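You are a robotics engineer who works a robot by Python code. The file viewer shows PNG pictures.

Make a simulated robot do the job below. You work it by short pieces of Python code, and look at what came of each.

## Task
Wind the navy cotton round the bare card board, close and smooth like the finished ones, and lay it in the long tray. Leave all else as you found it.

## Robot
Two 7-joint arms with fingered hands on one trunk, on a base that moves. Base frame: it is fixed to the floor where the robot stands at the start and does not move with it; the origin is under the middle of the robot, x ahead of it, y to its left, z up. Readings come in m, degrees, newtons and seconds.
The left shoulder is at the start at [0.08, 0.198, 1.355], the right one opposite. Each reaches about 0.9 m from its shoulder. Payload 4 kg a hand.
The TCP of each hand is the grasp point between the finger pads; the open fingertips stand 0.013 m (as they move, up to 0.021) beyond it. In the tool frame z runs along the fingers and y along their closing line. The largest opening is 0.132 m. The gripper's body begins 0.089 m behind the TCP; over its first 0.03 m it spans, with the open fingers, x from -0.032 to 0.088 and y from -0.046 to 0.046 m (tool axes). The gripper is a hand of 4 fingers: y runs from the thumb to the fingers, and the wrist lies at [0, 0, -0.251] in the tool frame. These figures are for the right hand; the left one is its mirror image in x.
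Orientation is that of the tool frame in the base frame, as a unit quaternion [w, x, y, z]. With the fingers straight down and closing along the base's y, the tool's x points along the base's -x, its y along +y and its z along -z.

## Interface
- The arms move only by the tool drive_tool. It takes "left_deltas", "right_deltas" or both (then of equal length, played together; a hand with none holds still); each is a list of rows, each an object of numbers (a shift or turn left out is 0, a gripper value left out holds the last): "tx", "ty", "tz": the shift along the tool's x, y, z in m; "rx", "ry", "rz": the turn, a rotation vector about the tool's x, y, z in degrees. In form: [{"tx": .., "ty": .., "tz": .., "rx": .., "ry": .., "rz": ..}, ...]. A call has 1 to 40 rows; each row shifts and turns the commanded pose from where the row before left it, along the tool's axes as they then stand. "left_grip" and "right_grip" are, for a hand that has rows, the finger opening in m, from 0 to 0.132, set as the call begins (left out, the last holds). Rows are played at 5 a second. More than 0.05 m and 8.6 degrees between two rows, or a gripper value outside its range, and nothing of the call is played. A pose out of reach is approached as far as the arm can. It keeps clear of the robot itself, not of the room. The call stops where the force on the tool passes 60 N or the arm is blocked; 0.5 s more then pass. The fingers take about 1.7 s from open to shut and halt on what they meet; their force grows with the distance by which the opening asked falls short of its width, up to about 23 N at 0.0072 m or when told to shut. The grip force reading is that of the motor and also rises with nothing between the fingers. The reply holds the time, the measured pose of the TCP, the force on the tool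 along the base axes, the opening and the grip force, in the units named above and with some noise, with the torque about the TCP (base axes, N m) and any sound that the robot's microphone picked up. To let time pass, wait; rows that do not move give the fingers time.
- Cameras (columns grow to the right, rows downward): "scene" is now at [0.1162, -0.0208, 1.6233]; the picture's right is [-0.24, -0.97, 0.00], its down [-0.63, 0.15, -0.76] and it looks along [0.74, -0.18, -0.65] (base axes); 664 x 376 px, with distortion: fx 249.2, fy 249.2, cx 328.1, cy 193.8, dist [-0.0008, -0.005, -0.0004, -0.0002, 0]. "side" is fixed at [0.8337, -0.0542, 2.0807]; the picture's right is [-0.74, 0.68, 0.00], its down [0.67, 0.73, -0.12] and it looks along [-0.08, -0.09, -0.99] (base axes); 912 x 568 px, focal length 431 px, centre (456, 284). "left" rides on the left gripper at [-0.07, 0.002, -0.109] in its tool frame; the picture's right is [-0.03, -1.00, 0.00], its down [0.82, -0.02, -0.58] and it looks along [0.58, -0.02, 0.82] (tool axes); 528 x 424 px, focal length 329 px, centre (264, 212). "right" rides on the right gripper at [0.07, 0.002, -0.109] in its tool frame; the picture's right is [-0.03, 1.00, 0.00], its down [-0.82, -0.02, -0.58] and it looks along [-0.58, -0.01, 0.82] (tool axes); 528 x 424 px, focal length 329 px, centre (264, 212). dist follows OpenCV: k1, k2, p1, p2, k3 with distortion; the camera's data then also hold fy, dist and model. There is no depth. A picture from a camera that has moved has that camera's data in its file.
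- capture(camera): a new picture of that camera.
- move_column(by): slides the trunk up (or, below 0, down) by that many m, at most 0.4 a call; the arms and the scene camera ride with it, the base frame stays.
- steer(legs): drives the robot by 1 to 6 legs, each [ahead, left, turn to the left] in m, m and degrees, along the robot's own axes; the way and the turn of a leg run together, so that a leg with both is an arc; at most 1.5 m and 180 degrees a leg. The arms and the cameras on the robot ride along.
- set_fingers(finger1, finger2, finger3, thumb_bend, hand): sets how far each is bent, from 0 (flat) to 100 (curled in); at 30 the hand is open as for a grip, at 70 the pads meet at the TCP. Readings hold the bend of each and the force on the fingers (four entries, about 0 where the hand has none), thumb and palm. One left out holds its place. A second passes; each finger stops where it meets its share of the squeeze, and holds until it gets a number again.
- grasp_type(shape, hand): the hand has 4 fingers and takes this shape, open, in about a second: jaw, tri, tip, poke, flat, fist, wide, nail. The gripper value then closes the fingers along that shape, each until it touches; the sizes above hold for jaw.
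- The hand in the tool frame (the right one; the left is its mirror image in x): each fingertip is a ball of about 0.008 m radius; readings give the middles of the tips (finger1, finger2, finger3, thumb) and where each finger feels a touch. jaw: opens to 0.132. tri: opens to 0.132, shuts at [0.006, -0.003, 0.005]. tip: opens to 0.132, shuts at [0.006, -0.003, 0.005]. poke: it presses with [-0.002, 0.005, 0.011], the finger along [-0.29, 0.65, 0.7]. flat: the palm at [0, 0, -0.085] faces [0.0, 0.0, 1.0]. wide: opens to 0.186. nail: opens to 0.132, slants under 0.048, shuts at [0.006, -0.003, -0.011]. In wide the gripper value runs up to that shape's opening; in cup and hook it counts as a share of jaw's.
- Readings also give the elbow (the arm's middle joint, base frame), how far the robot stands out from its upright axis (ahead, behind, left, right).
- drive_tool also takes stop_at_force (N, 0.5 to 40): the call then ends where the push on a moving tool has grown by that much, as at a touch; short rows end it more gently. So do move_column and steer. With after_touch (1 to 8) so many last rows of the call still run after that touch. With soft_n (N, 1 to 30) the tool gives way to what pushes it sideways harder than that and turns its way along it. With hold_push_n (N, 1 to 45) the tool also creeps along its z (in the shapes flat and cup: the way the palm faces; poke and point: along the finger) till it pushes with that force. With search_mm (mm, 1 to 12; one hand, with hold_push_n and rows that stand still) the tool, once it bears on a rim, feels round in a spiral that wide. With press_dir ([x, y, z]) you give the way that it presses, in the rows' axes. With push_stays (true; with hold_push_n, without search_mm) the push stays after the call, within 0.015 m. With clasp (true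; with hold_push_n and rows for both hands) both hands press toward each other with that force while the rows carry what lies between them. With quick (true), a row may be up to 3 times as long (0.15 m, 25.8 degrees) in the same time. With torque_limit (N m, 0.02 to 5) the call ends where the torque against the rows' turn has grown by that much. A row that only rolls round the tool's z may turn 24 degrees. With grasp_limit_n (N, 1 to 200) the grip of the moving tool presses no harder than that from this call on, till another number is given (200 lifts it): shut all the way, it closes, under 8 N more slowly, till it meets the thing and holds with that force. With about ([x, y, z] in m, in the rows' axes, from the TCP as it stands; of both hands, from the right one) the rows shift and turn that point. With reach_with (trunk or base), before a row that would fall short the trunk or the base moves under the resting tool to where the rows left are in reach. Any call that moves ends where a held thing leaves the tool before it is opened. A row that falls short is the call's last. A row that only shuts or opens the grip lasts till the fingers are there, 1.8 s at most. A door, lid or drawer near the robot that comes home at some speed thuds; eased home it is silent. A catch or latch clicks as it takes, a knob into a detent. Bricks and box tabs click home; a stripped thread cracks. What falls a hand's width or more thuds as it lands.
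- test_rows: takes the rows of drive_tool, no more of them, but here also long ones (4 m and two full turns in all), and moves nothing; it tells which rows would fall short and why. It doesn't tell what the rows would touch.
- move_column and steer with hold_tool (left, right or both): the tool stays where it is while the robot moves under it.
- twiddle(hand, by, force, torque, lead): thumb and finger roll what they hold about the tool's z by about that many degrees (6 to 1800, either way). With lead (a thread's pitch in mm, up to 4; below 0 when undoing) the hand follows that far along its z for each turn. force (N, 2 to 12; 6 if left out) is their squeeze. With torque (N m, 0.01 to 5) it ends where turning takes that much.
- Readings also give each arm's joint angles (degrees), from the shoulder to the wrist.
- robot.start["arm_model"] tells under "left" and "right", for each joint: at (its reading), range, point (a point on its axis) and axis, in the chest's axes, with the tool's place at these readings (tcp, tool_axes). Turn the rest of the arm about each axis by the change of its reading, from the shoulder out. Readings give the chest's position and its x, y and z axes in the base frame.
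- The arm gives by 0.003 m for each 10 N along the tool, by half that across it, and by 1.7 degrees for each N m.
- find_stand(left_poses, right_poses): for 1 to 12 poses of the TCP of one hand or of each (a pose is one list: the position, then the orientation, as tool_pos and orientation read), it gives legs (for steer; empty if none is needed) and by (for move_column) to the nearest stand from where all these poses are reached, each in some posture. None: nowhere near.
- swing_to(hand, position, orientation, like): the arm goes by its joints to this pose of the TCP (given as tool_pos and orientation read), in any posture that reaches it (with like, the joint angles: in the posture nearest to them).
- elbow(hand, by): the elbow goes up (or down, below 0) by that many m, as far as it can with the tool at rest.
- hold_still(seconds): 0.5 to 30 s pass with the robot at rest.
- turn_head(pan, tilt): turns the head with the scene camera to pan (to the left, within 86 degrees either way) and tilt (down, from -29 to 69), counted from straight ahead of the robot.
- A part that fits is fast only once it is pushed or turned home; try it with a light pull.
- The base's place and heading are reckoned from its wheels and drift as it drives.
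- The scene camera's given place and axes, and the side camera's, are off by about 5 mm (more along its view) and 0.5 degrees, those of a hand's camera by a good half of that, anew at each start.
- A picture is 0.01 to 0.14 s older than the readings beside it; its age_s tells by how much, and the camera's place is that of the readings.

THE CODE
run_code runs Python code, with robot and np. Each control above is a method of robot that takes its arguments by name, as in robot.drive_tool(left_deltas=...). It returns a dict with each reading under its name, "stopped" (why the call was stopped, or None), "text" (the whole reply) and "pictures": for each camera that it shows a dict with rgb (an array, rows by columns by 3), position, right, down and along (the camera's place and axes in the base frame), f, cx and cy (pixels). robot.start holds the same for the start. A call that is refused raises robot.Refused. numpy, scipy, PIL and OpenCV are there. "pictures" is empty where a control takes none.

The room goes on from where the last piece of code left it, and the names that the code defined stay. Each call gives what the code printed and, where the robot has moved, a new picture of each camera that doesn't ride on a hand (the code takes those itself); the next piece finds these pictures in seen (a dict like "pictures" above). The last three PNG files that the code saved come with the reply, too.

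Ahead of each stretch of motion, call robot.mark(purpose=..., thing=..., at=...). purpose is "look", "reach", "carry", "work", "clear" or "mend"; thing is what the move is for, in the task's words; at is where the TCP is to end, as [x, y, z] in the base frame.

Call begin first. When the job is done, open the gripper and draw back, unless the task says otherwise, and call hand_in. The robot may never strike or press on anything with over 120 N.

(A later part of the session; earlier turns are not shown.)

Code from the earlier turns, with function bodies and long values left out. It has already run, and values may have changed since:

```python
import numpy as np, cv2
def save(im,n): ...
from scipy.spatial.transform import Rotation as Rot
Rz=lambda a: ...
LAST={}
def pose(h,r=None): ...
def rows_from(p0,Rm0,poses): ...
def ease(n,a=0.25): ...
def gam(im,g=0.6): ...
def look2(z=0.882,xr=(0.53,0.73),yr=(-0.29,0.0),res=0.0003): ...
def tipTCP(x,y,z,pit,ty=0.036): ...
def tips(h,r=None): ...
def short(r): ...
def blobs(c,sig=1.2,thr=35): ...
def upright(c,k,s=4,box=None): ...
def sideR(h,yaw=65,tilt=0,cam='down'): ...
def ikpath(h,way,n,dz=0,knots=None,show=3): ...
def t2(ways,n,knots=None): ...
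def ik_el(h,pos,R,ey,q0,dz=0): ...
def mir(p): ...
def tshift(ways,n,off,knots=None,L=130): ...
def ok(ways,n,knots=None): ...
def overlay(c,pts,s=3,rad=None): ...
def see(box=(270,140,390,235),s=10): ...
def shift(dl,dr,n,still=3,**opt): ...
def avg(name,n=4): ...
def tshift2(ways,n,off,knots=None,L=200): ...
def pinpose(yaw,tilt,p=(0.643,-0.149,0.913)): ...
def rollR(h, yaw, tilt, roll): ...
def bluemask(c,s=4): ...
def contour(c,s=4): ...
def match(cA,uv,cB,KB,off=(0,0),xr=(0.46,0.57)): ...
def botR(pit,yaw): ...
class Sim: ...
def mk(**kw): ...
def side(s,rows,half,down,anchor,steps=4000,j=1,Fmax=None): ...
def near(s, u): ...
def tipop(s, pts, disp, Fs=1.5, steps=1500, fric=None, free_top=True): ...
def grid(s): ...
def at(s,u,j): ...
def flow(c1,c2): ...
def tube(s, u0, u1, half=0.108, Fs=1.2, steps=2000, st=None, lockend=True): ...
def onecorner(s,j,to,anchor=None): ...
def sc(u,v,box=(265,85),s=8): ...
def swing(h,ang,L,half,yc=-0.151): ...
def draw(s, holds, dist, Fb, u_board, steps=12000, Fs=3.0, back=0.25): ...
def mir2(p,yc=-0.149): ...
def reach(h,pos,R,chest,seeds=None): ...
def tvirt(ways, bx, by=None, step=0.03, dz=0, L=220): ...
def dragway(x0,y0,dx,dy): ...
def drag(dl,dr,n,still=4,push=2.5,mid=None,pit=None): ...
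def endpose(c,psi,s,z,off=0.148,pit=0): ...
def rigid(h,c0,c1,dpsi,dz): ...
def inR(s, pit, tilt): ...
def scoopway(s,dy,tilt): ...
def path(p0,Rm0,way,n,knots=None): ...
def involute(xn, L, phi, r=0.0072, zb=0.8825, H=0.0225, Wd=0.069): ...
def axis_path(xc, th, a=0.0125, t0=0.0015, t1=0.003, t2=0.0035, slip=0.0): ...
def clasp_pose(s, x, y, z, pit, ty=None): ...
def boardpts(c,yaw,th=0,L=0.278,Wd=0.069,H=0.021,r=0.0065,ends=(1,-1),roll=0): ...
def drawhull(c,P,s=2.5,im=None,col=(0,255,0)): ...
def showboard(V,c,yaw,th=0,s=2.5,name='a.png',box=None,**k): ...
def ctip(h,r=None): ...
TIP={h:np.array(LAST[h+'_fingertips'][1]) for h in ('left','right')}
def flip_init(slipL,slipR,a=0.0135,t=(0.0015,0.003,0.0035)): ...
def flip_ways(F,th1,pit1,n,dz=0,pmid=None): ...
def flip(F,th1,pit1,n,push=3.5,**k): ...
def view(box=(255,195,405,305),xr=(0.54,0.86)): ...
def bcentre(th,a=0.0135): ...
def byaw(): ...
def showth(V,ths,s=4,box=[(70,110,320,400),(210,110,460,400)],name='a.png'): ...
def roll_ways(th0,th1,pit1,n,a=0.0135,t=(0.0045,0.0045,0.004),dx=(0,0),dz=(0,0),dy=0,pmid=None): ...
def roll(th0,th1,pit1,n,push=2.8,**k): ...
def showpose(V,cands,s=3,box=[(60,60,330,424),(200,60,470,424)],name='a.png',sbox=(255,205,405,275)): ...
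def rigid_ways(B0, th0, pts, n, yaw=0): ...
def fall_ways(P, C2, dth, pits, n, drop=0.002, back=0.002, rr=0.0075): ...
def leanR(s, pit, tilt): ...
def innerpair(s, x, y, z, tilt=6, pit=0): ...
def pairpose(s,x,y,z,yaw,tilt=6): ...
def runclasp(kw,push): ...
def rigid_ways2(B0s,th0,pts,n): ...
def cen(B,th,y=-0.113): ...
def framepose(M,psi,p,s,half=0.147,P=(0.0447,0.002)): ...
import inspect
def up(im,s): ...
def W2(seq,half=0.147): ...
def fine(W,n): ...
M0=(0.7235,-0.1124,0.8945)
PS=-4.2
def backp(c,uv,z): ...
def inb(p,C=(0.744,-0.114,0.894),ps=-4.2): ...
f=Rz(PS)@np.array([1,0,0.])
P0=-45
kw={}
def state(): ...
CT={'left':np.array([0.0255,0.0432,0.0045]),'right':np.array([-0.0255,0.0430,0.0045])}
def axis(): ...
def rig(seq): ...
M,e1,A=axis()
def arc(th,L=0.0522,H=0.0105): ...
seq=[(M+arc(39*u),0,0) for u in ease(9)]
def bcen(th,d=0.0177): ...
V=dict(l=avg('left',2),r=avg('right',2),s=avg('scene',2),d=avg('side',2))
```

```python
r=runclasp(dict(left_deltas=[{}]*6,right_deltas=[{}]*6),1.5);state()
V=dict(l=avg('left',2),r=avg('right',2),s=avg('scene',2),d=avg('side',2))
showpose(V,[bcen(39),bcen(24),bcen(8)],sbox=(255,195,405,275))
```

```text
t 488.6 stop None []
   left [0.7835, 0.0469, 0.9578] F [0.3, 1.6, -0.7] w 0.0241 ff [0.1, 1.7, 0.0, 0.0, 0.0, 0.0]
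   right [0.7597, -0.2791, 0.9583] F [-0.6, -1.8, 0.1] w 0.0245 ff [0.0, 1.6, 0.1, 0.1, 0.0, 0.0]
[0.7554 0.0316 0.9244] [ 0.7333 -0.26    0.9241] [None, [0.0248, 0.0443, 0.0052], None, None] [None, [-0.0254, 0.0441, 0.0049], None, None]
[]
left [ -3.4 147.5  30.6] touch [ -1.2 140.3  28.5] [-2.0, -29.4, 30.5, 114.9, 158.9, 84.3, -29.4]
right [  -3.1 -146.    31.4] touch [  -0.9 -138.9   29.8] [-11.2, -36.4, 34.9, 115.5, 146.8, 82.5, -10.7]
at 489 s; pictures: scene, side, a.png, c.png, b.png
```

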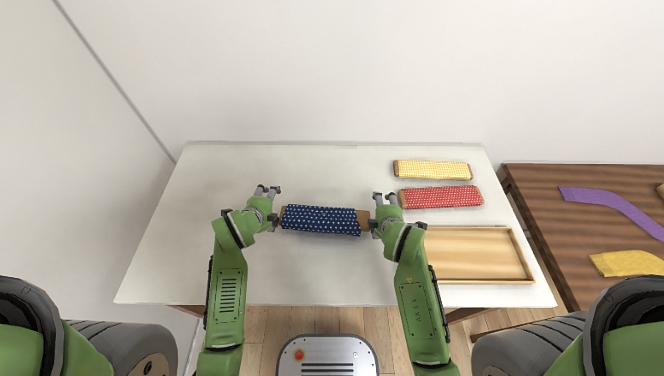

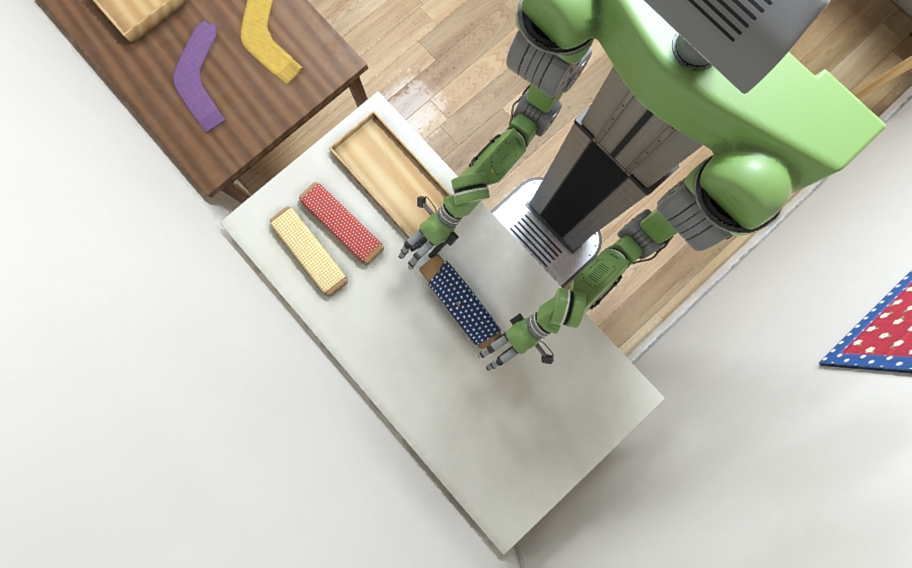

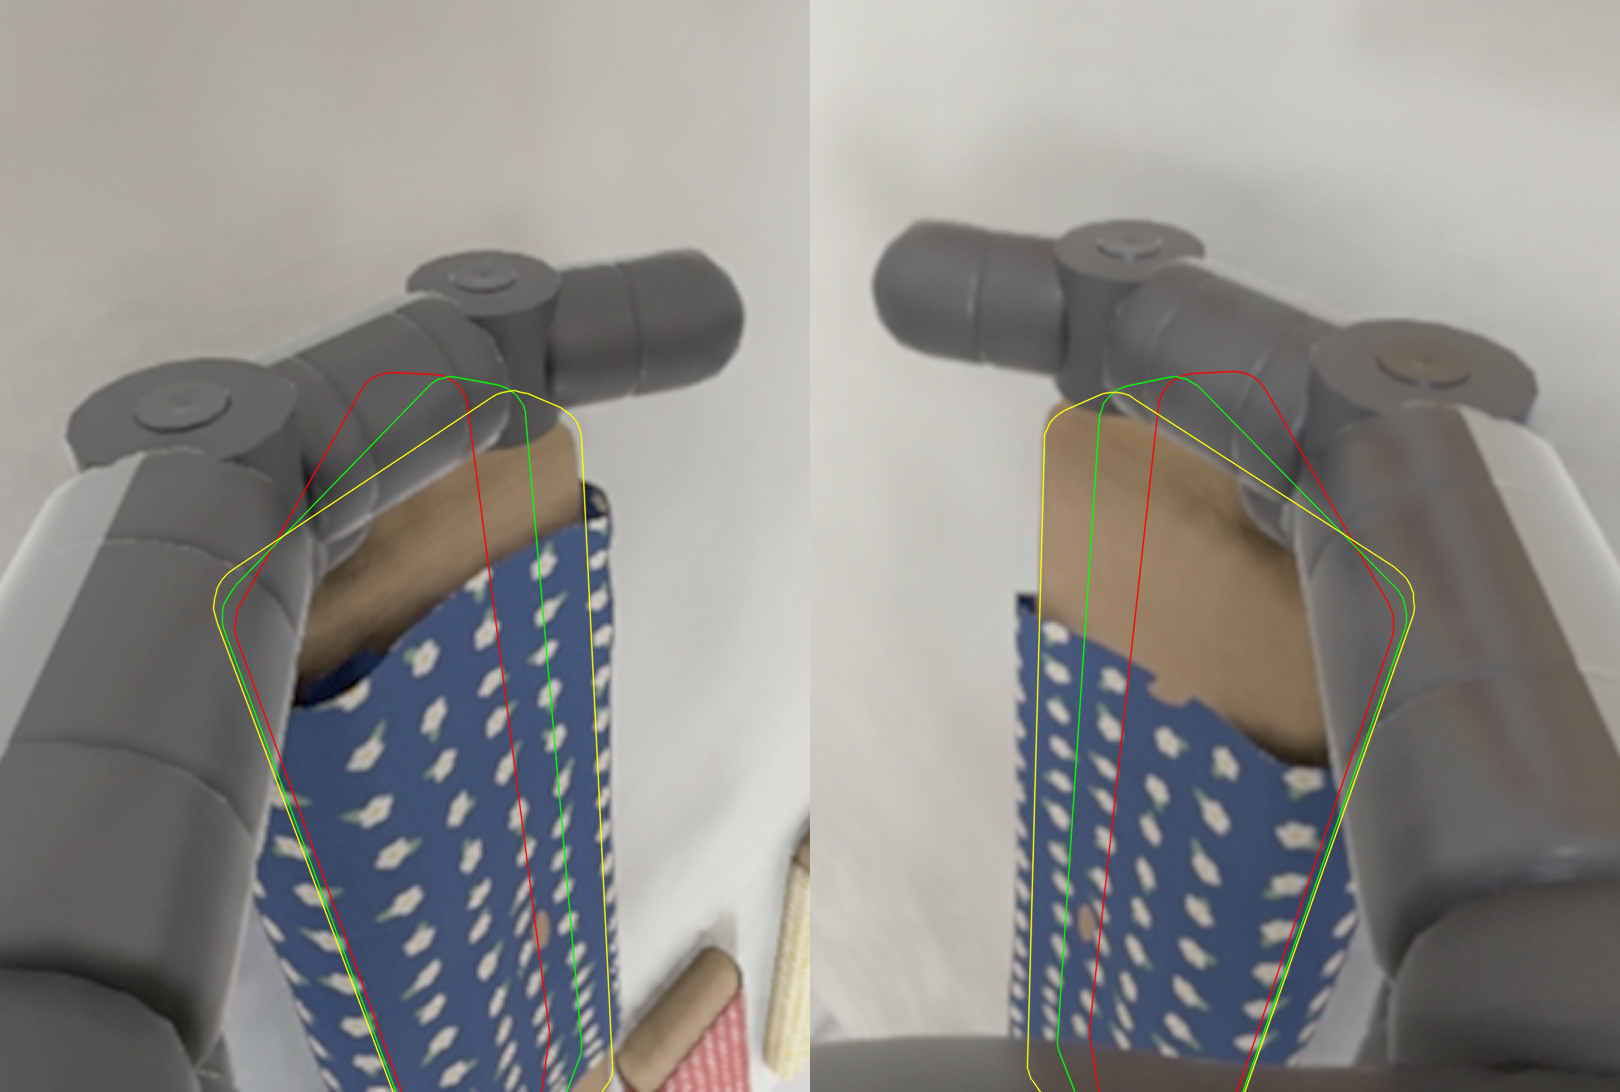

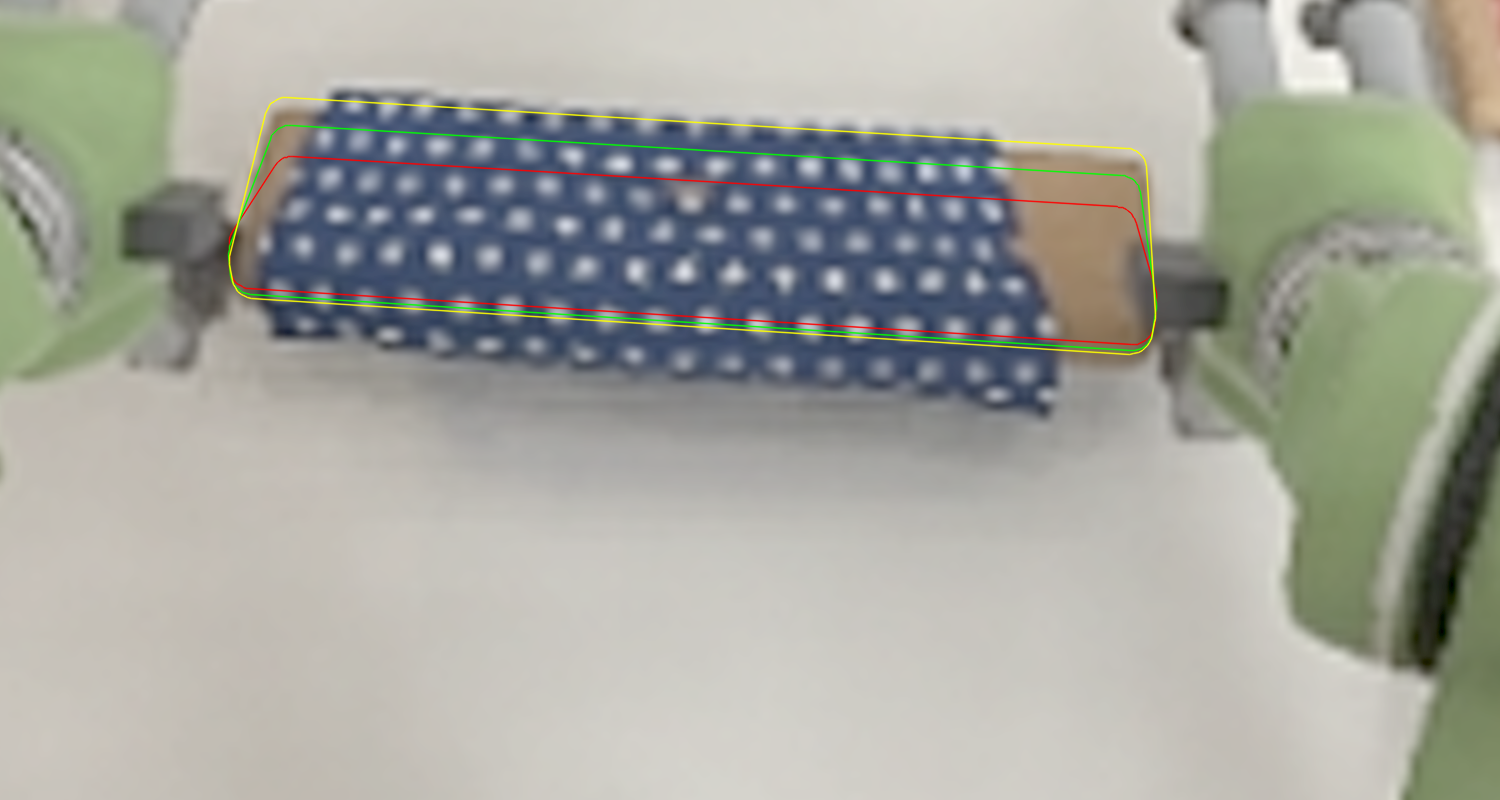

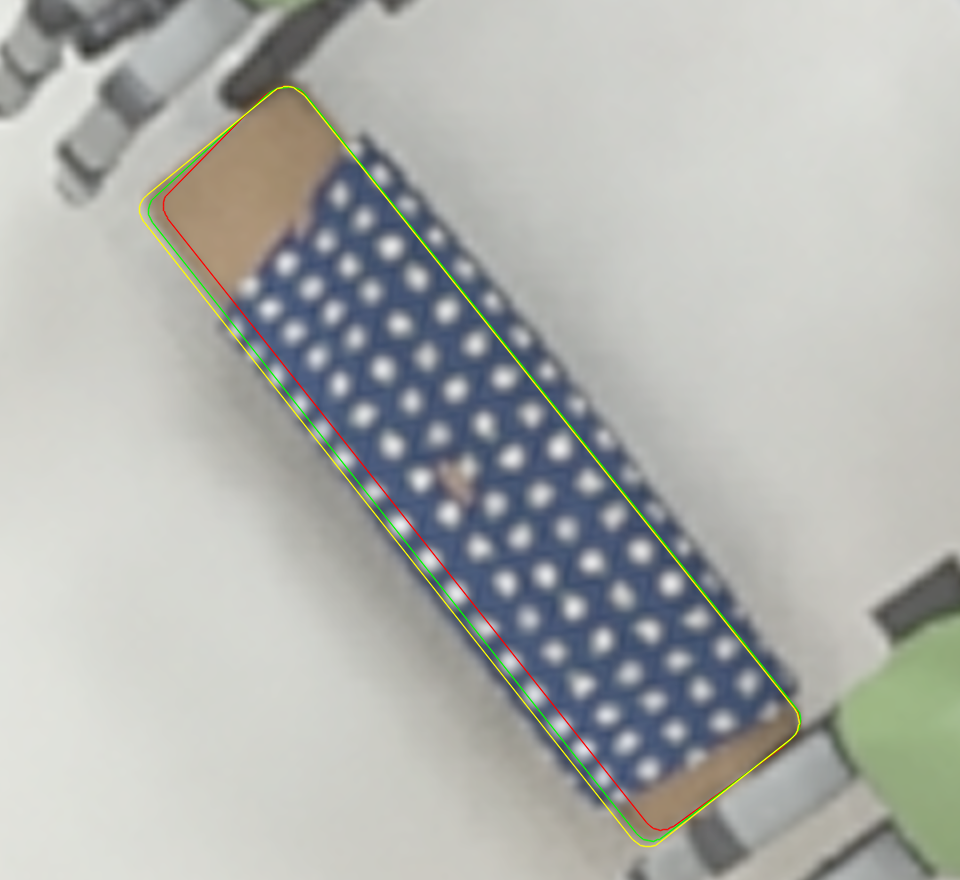

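```python
r=runclasp(dict(left_deltas=[{}]*5,right_deltas=[{}]*5),1.0);state()
V=dict(l=avg('left',2),r=avg('right',2),s=avg('scene',2),d=avg('side',2))
showpose(V,[bcen(39),bcen(24),bcen(8)],sbox=(255,195,405,275))
```

```text
t 489.8 stop None []
   left [0.7835, 0.0469, 0.9578] F [-0.3, 1.8, -0.9] w 0.0241 ff [0.1, 1.6, 0.0, 0.1, 0.0, 0.1]
   right [0.7597, -0.2791, 0.9582] F [-1.1, -2.2, 0.2] w 0.0245 ff [0.0, 1.7, 0.0, 0.1, 0.0, 0.1]
[0.7554 0.0316 0.9244] [ 0.7333 -0.26    0.924 ] [None, [0.0243, 0.0441, 0.005], None, None] [None, [-0.0254, 0.0442, 0.0055], None, None]
[]
left [ -3.4 147.5  30.6] touch [ -1.2 140.8  28.8] [-2.0, -29.4, 30.5, 114.9, 158.9, 84.3, -29.4]
right [  -3.1 -146.    31.3] touch [  -0.5 -138.9   29.2] [-11.2, -36.4, 34.9, 115.5, 146.8, 82.5, -10.7]
at 490 s; pictures: scene, side, a.png, c.png, b.png
```

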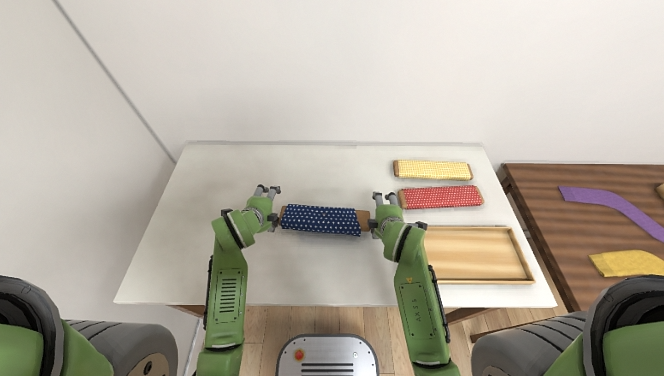

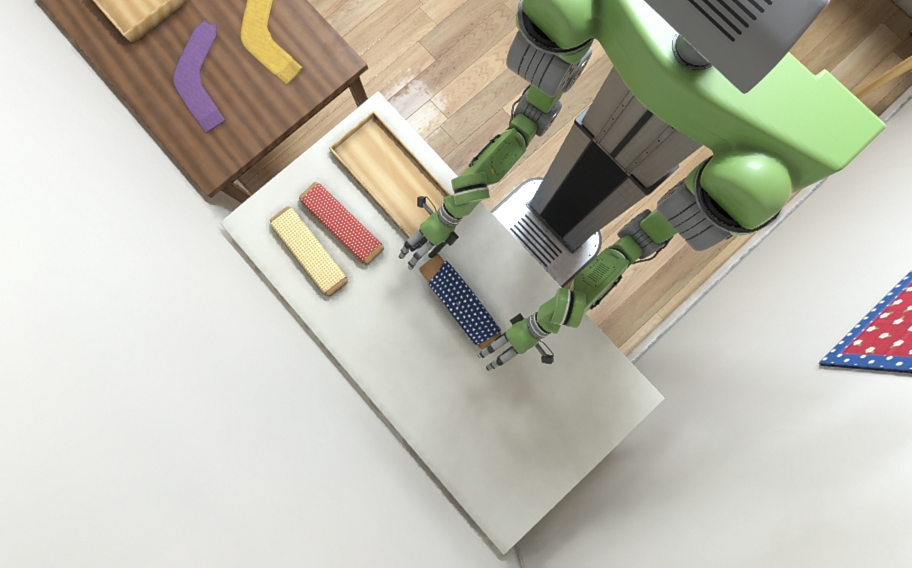

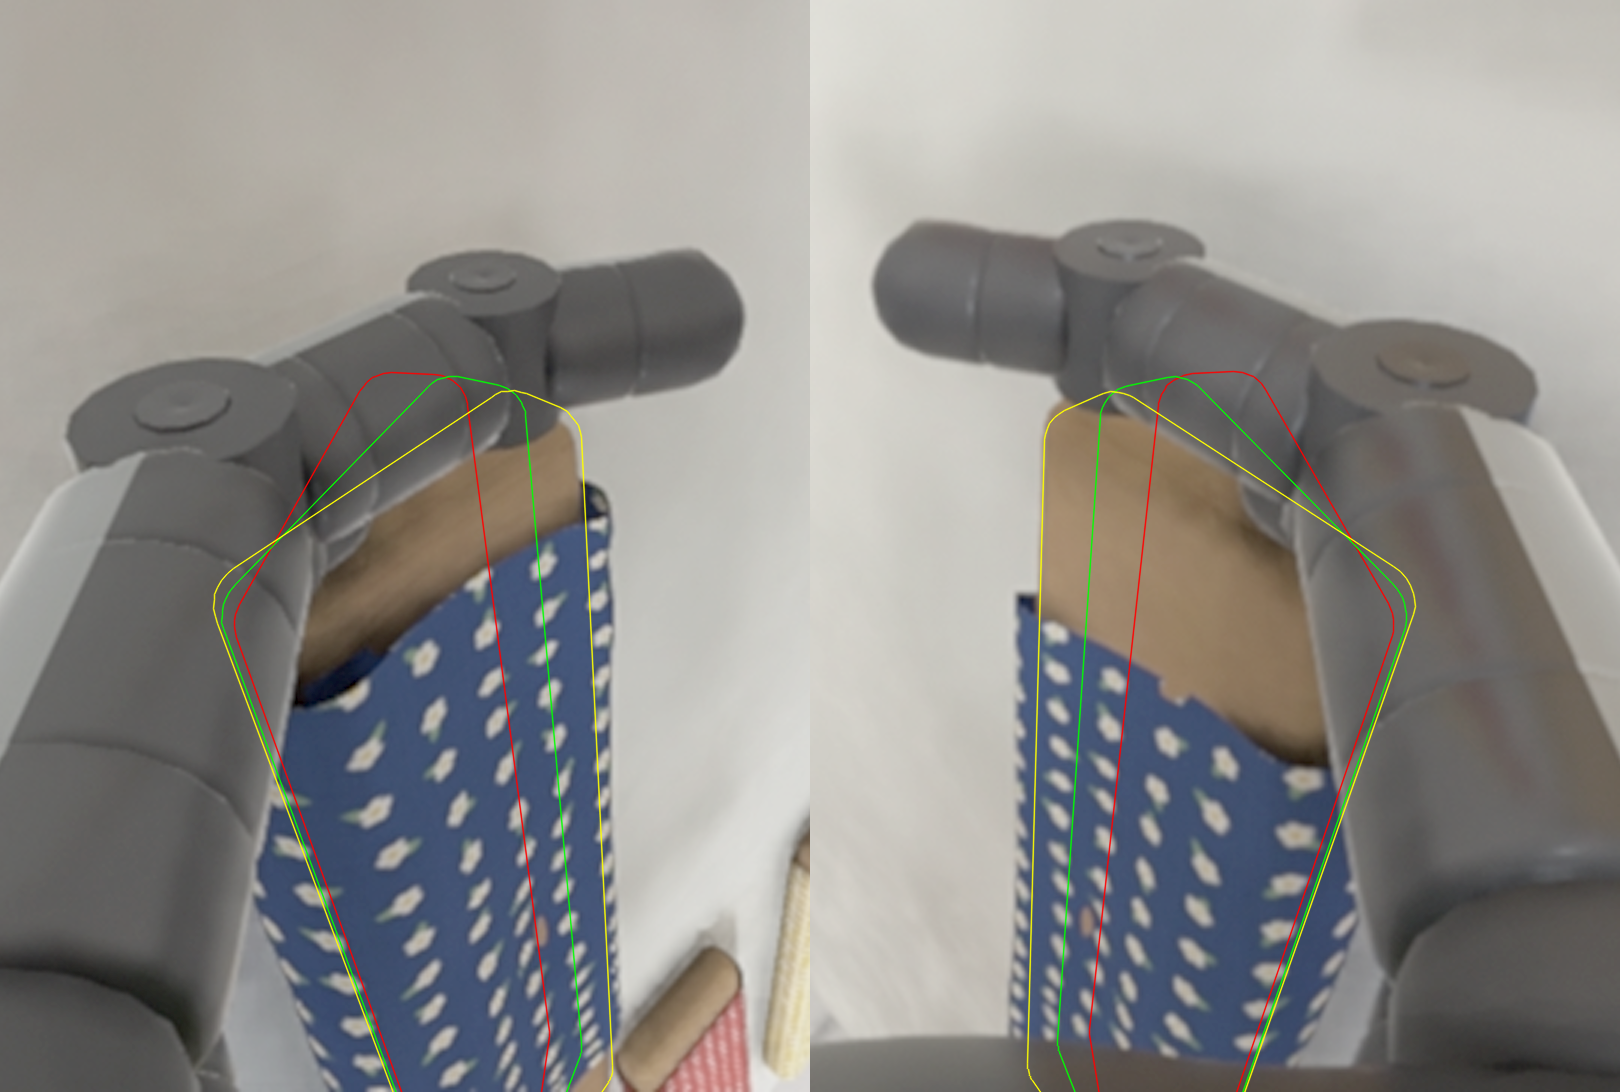

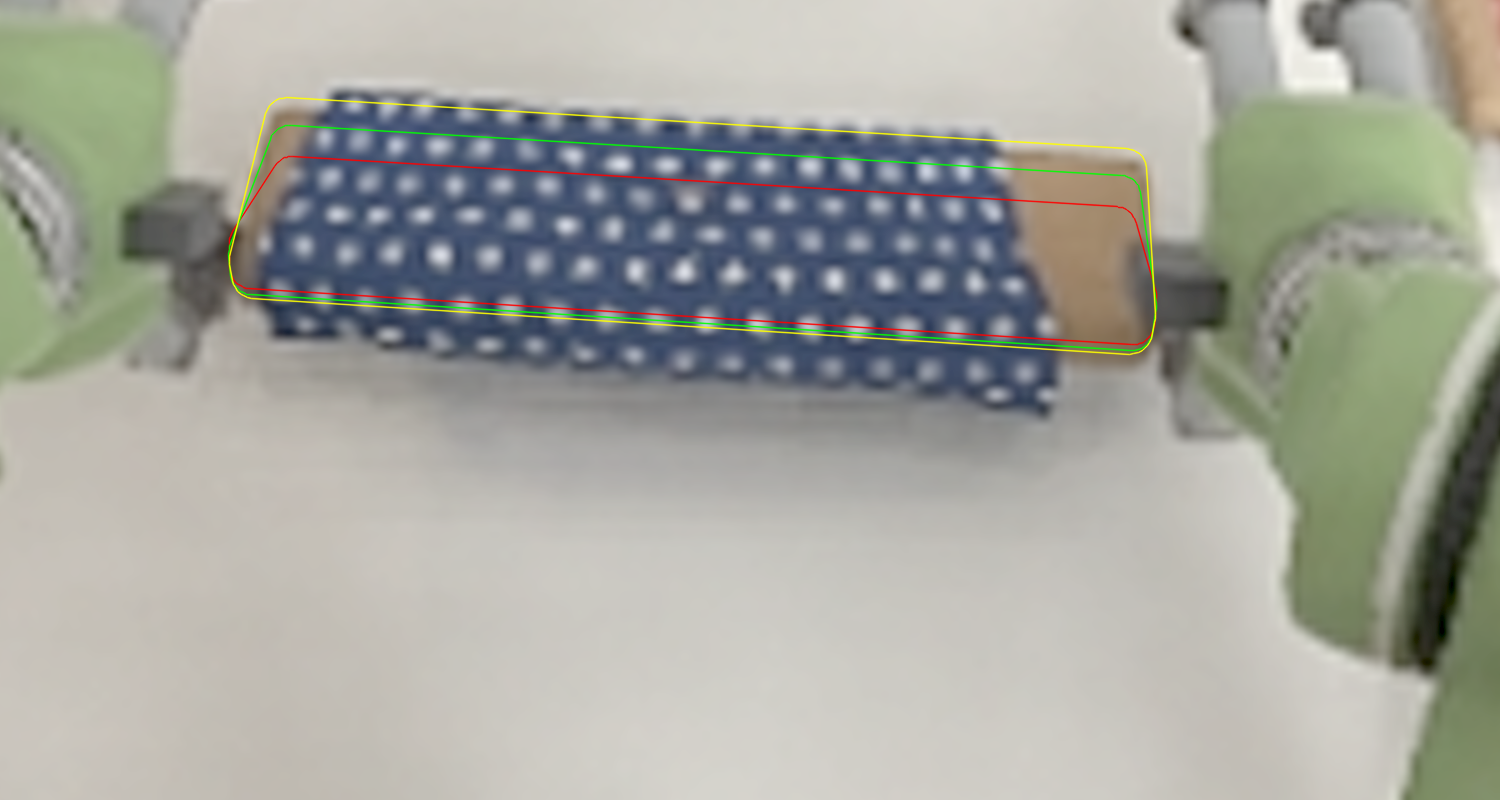

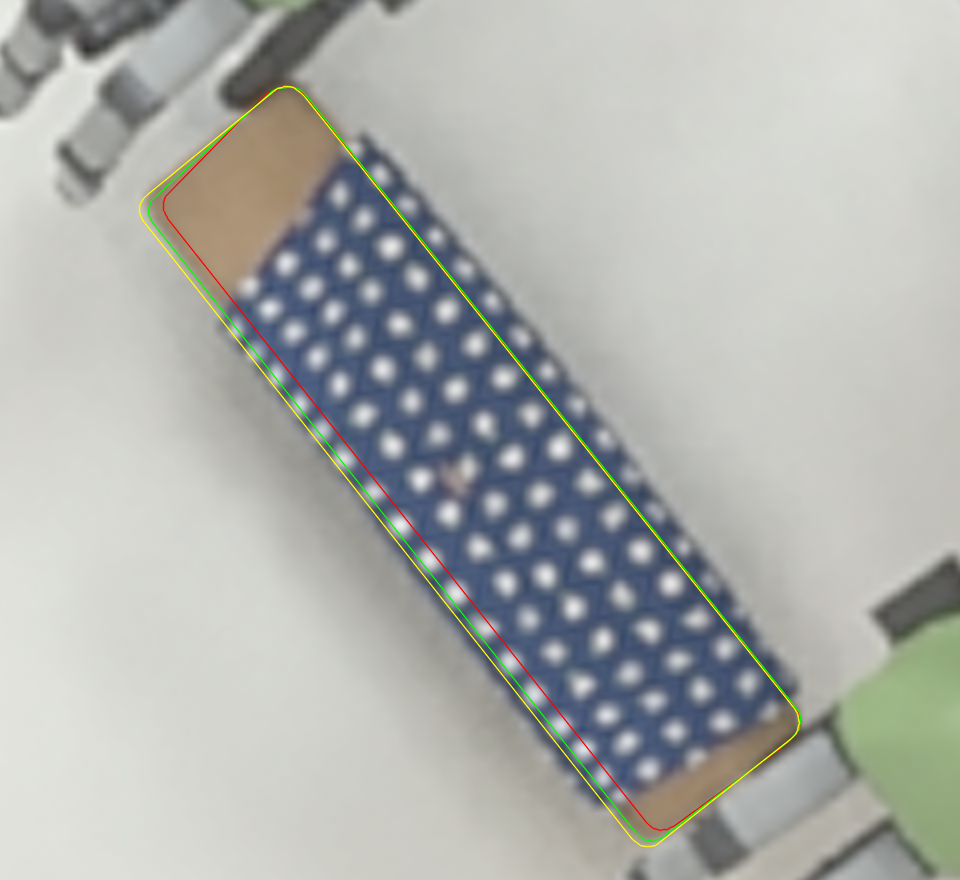

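```python
S0=robot.start['pictures'];print(S0.keys(),robot.start.get('left_grip_width'),robot.start.get('left_bend'),robot.start.get('left_fingertips'))
cands=[(k,v) for k,v in globals().items() if isinstance(v,dict) and 'rgb' in v and np.shape(v['rgb'])[:2]==(424,528)]
print([k for k,v in cands])
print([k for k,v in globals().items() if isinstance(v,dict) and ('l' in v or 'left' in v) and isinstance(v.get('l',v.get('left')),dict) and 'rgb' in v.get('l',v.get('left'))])
if 'left' in S0: save(gam(up(S0['left']['rgb'],3)),'a.png')
```

```text
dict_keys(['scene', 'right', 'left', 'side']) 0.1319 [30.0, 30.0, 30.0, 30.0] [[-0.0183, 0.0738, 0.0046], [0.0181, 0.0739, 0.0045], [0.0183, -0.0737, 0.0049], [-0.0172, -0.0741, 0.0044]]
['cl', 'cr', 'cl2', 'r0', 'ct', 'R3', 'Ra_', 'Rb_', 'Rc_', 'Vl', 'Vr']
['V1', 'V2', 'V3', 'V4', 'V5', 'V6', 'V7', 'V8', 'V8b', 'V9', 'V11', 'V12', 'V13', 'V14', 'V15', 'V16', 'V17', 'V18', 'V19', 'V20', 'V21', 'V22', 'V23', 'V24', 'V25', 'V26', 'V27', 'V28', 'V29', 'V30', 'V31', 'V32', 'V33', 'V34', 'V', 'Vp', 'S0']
at 490 s; pictures: a.png
```

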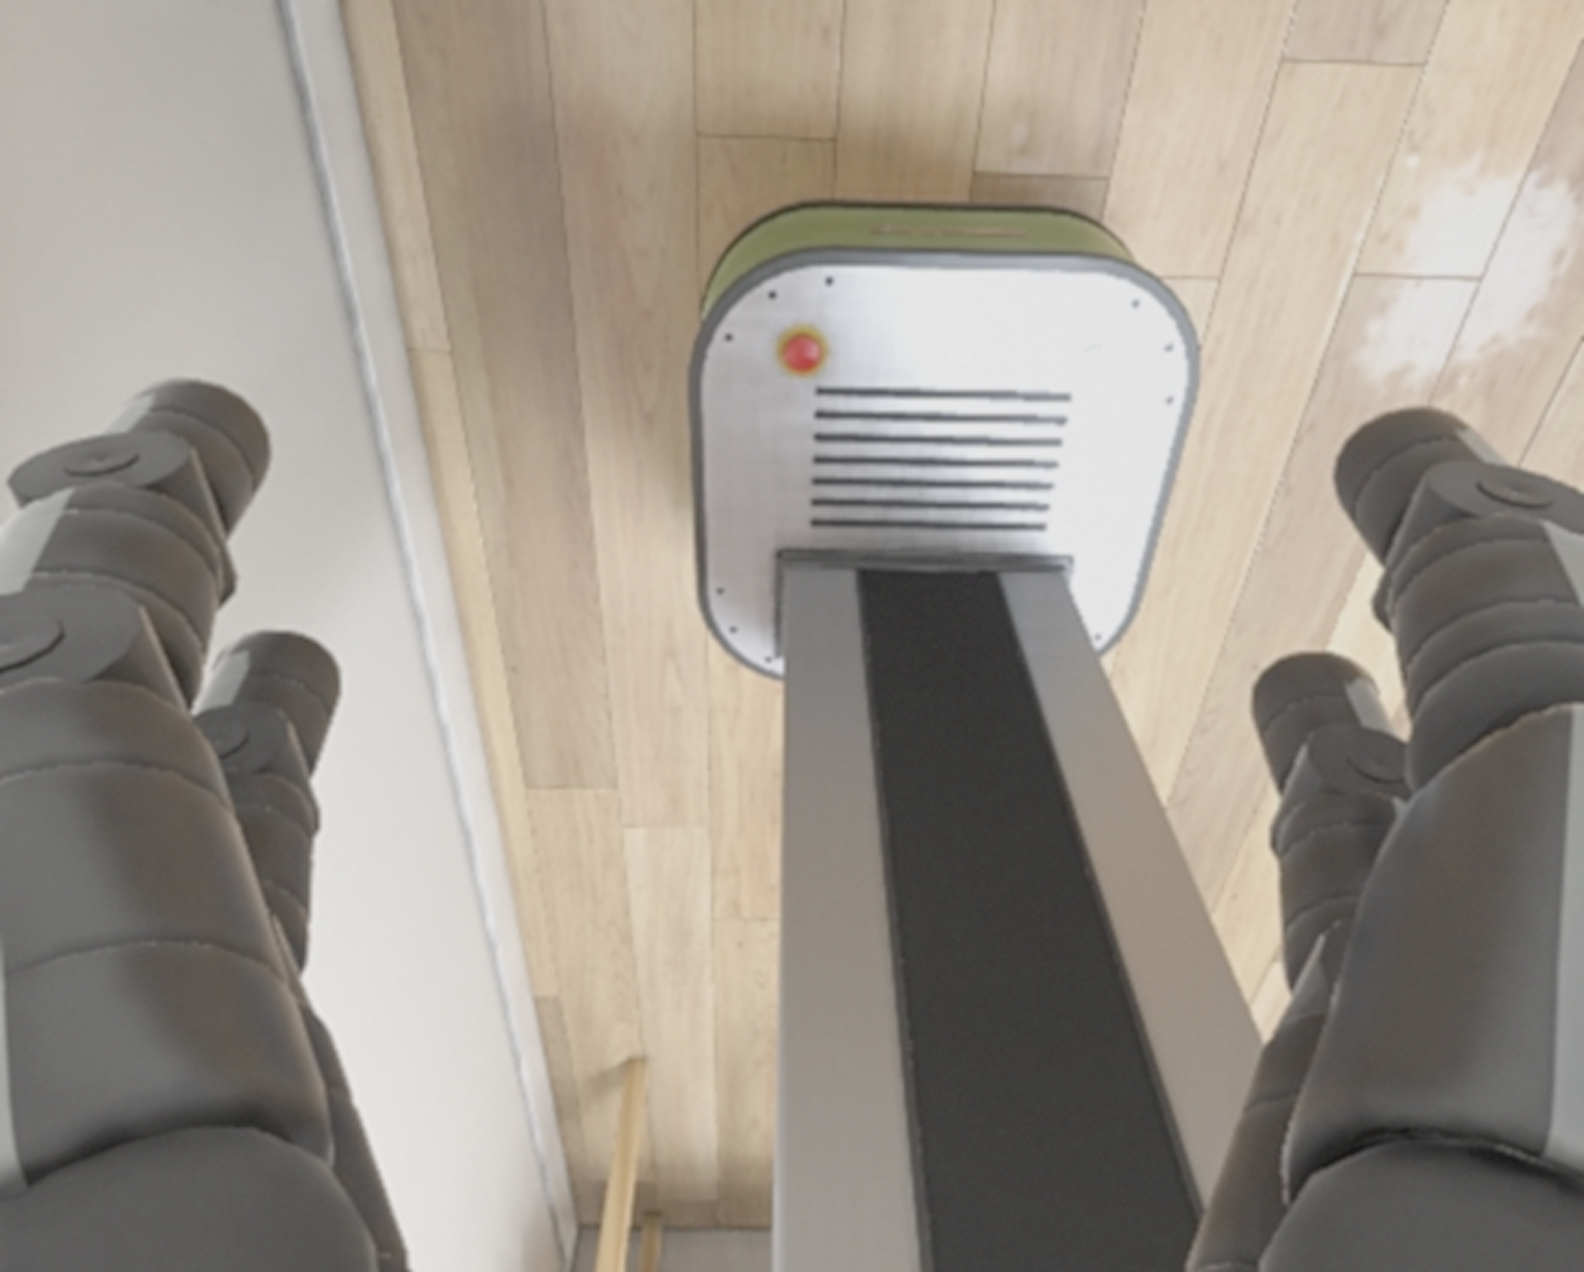

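```python
cp=np.array([-0.07,0.002,-0.109]);cr_=np.array([-0.03,-1,0]);cd=np.array([0.82,-0.02,-0.58]);ca=np.array([0.58,-0.02,0.82])
def bt(u,v,x):
    d=ca+cr_*(u-264)/329+cd*(v-212)/329;return np.round((cp+d*(x-cp[0])/d[0])[1:]*1000,1)
for x in (-0.0265,-0.028):
    for nm,dip,pip,tip in (('0.132',(33.3,154),(4,212.7),(73.9,4.8)),('0.07',(90,152),(16.7,210),(43,5)),('78',(221,152.3),(120.7,196),(-5.5,-5))):
        a=bt(*dip,x);b=bt(*pip,x-0.001);t=np.array(tip)
        print(x,nm,a,b,'len',np.linalg.norm(t-a).round(1),'ang',np.degrees(np.arctan2(a[0]-t[0],t[1]-a[1])).round(1),'mid',np.degrees(np.arctan2(b[0]-a[0],a[1]-b[1])).round(1))
```

```text
-0.0265 0.132 [ 67.3 -21.1] [ 56.1 -51.5] len 26.7 ang -14.3 mid -20.2
-0.0265 0.07 [ 52.  -18.8] [ 54.  -50.4] len 25.4 ang 20.7 mid 3.6
-0.0265 78 [ 13.4 -16.5] [ 34.  -43.8] len 22.1 ang 58.7 mid 37.0
-0.028 0.132 [ 65.  -24.1] [ 54.2 -53.6] len 30.2 ang -17.1 mid -20.1
-0.028 0.07 [ 50.2 -21.9] [ 52.2 -52.5] len 27.8 ang 15.0 mid 3.7
-0.028 78 [ 13.  -19.7] [ 32.9 -46.1] len 23.6 ang 51.5 mid 37.0
at 490 s; pictures: none, as the robot has not moved
```

```python
r=runclasp(dict(left_deltas=[{}]*5,right_deltas=[{}]*5),6.5);state()
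if min(LAST['left_finger forces'][1],LAST['right_finger forces'][1])>4.5:
    M,e1,A=axis();T1=np.array([0.765,M[1],0.972])
    seq=[]
    for u in ease(17):
        w=1-(1-u)**1.7
        seq.append((M+(T1-M)*np.array([u,u,w]),80*u,1.5*u))
    r=runclasp(rig(seq),6.5);state()
    V=dict(l=avg('left',2),r=avg('right',2),s=avg('scene',2),d=avg('side',2))
    showpose(V,[bcen(88)],sbox=(255,175,405,275))
```

```text
t 491.1 stop None []
   left [0.7824, 0.0464, 0.958] F [0.6, 6.1, 0.3] w 0.0241 ff [0.1, 6.7, 0.0, 0.0, 0.0, 0.0]
   right [0.7593, -0.2777, 0.9577] F [-1.6, -7.0, -0.4] w 0.0245 ff [0.0, 6.8, 0.0, 0.0, 0.0, 0.0]
[0.7529 0.033  0.9237] [ 0.733  -0.2589  0.9233] [None, [0.0243, 0.0446, 0.0046], None, None] [None, [-0.0241, 0.045, 0.0024], None, None]
[]
left [ -4.5 147.4  30.6] touch [ -3.  140.7  28.7] [-2.5, -29.4, 30.5, 114.9, 158.5, 84.2, -29.3]
right [  -3.5 -144.9   30.5] touch [  -3.7 -139.2   30.1] [-11.7, -36.3, 34.9, 115.3, 146.2, 82.6, -10.6]
t 495.1 stop None []
   left [0.8119, 0.0455, 0.948] F [-0.1, 6.8, -1.0] w 0.024 ff [0.0, 6.6, 0.0, 0.0, 0.0, 0.0]
   right [0.7971, -0.2783, 0.9509] F [-0.2, -7.0, -0.4] w 0.0245 ff [0.0, 6.6, 0.0, 0.0, 0.1, 0.1]
[0.7726 0.0325 0.9706] [ 0.7592 -0.2601  0.9723] [None, [0.0233, 0.0441, 0.0035], None, None] [None, [-0.0233, 0.045, 0.003], None, None]
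[]
left [ 18.2 148.4  79.3] touch [ 17.8 142.7  78.2] [-2.5, 48.6, 26.6, 7.7, 108.7, 163.6, -76.8]
right [  26.5 -144.2   81.6] touch [  25.5 -139.3   81.2] [-2.7, 39.6, 41.0, 3.4, 110.2, 164.9, -70.2]
at 496 s; pictures: scene, side, a.png, c.png, b.png
```

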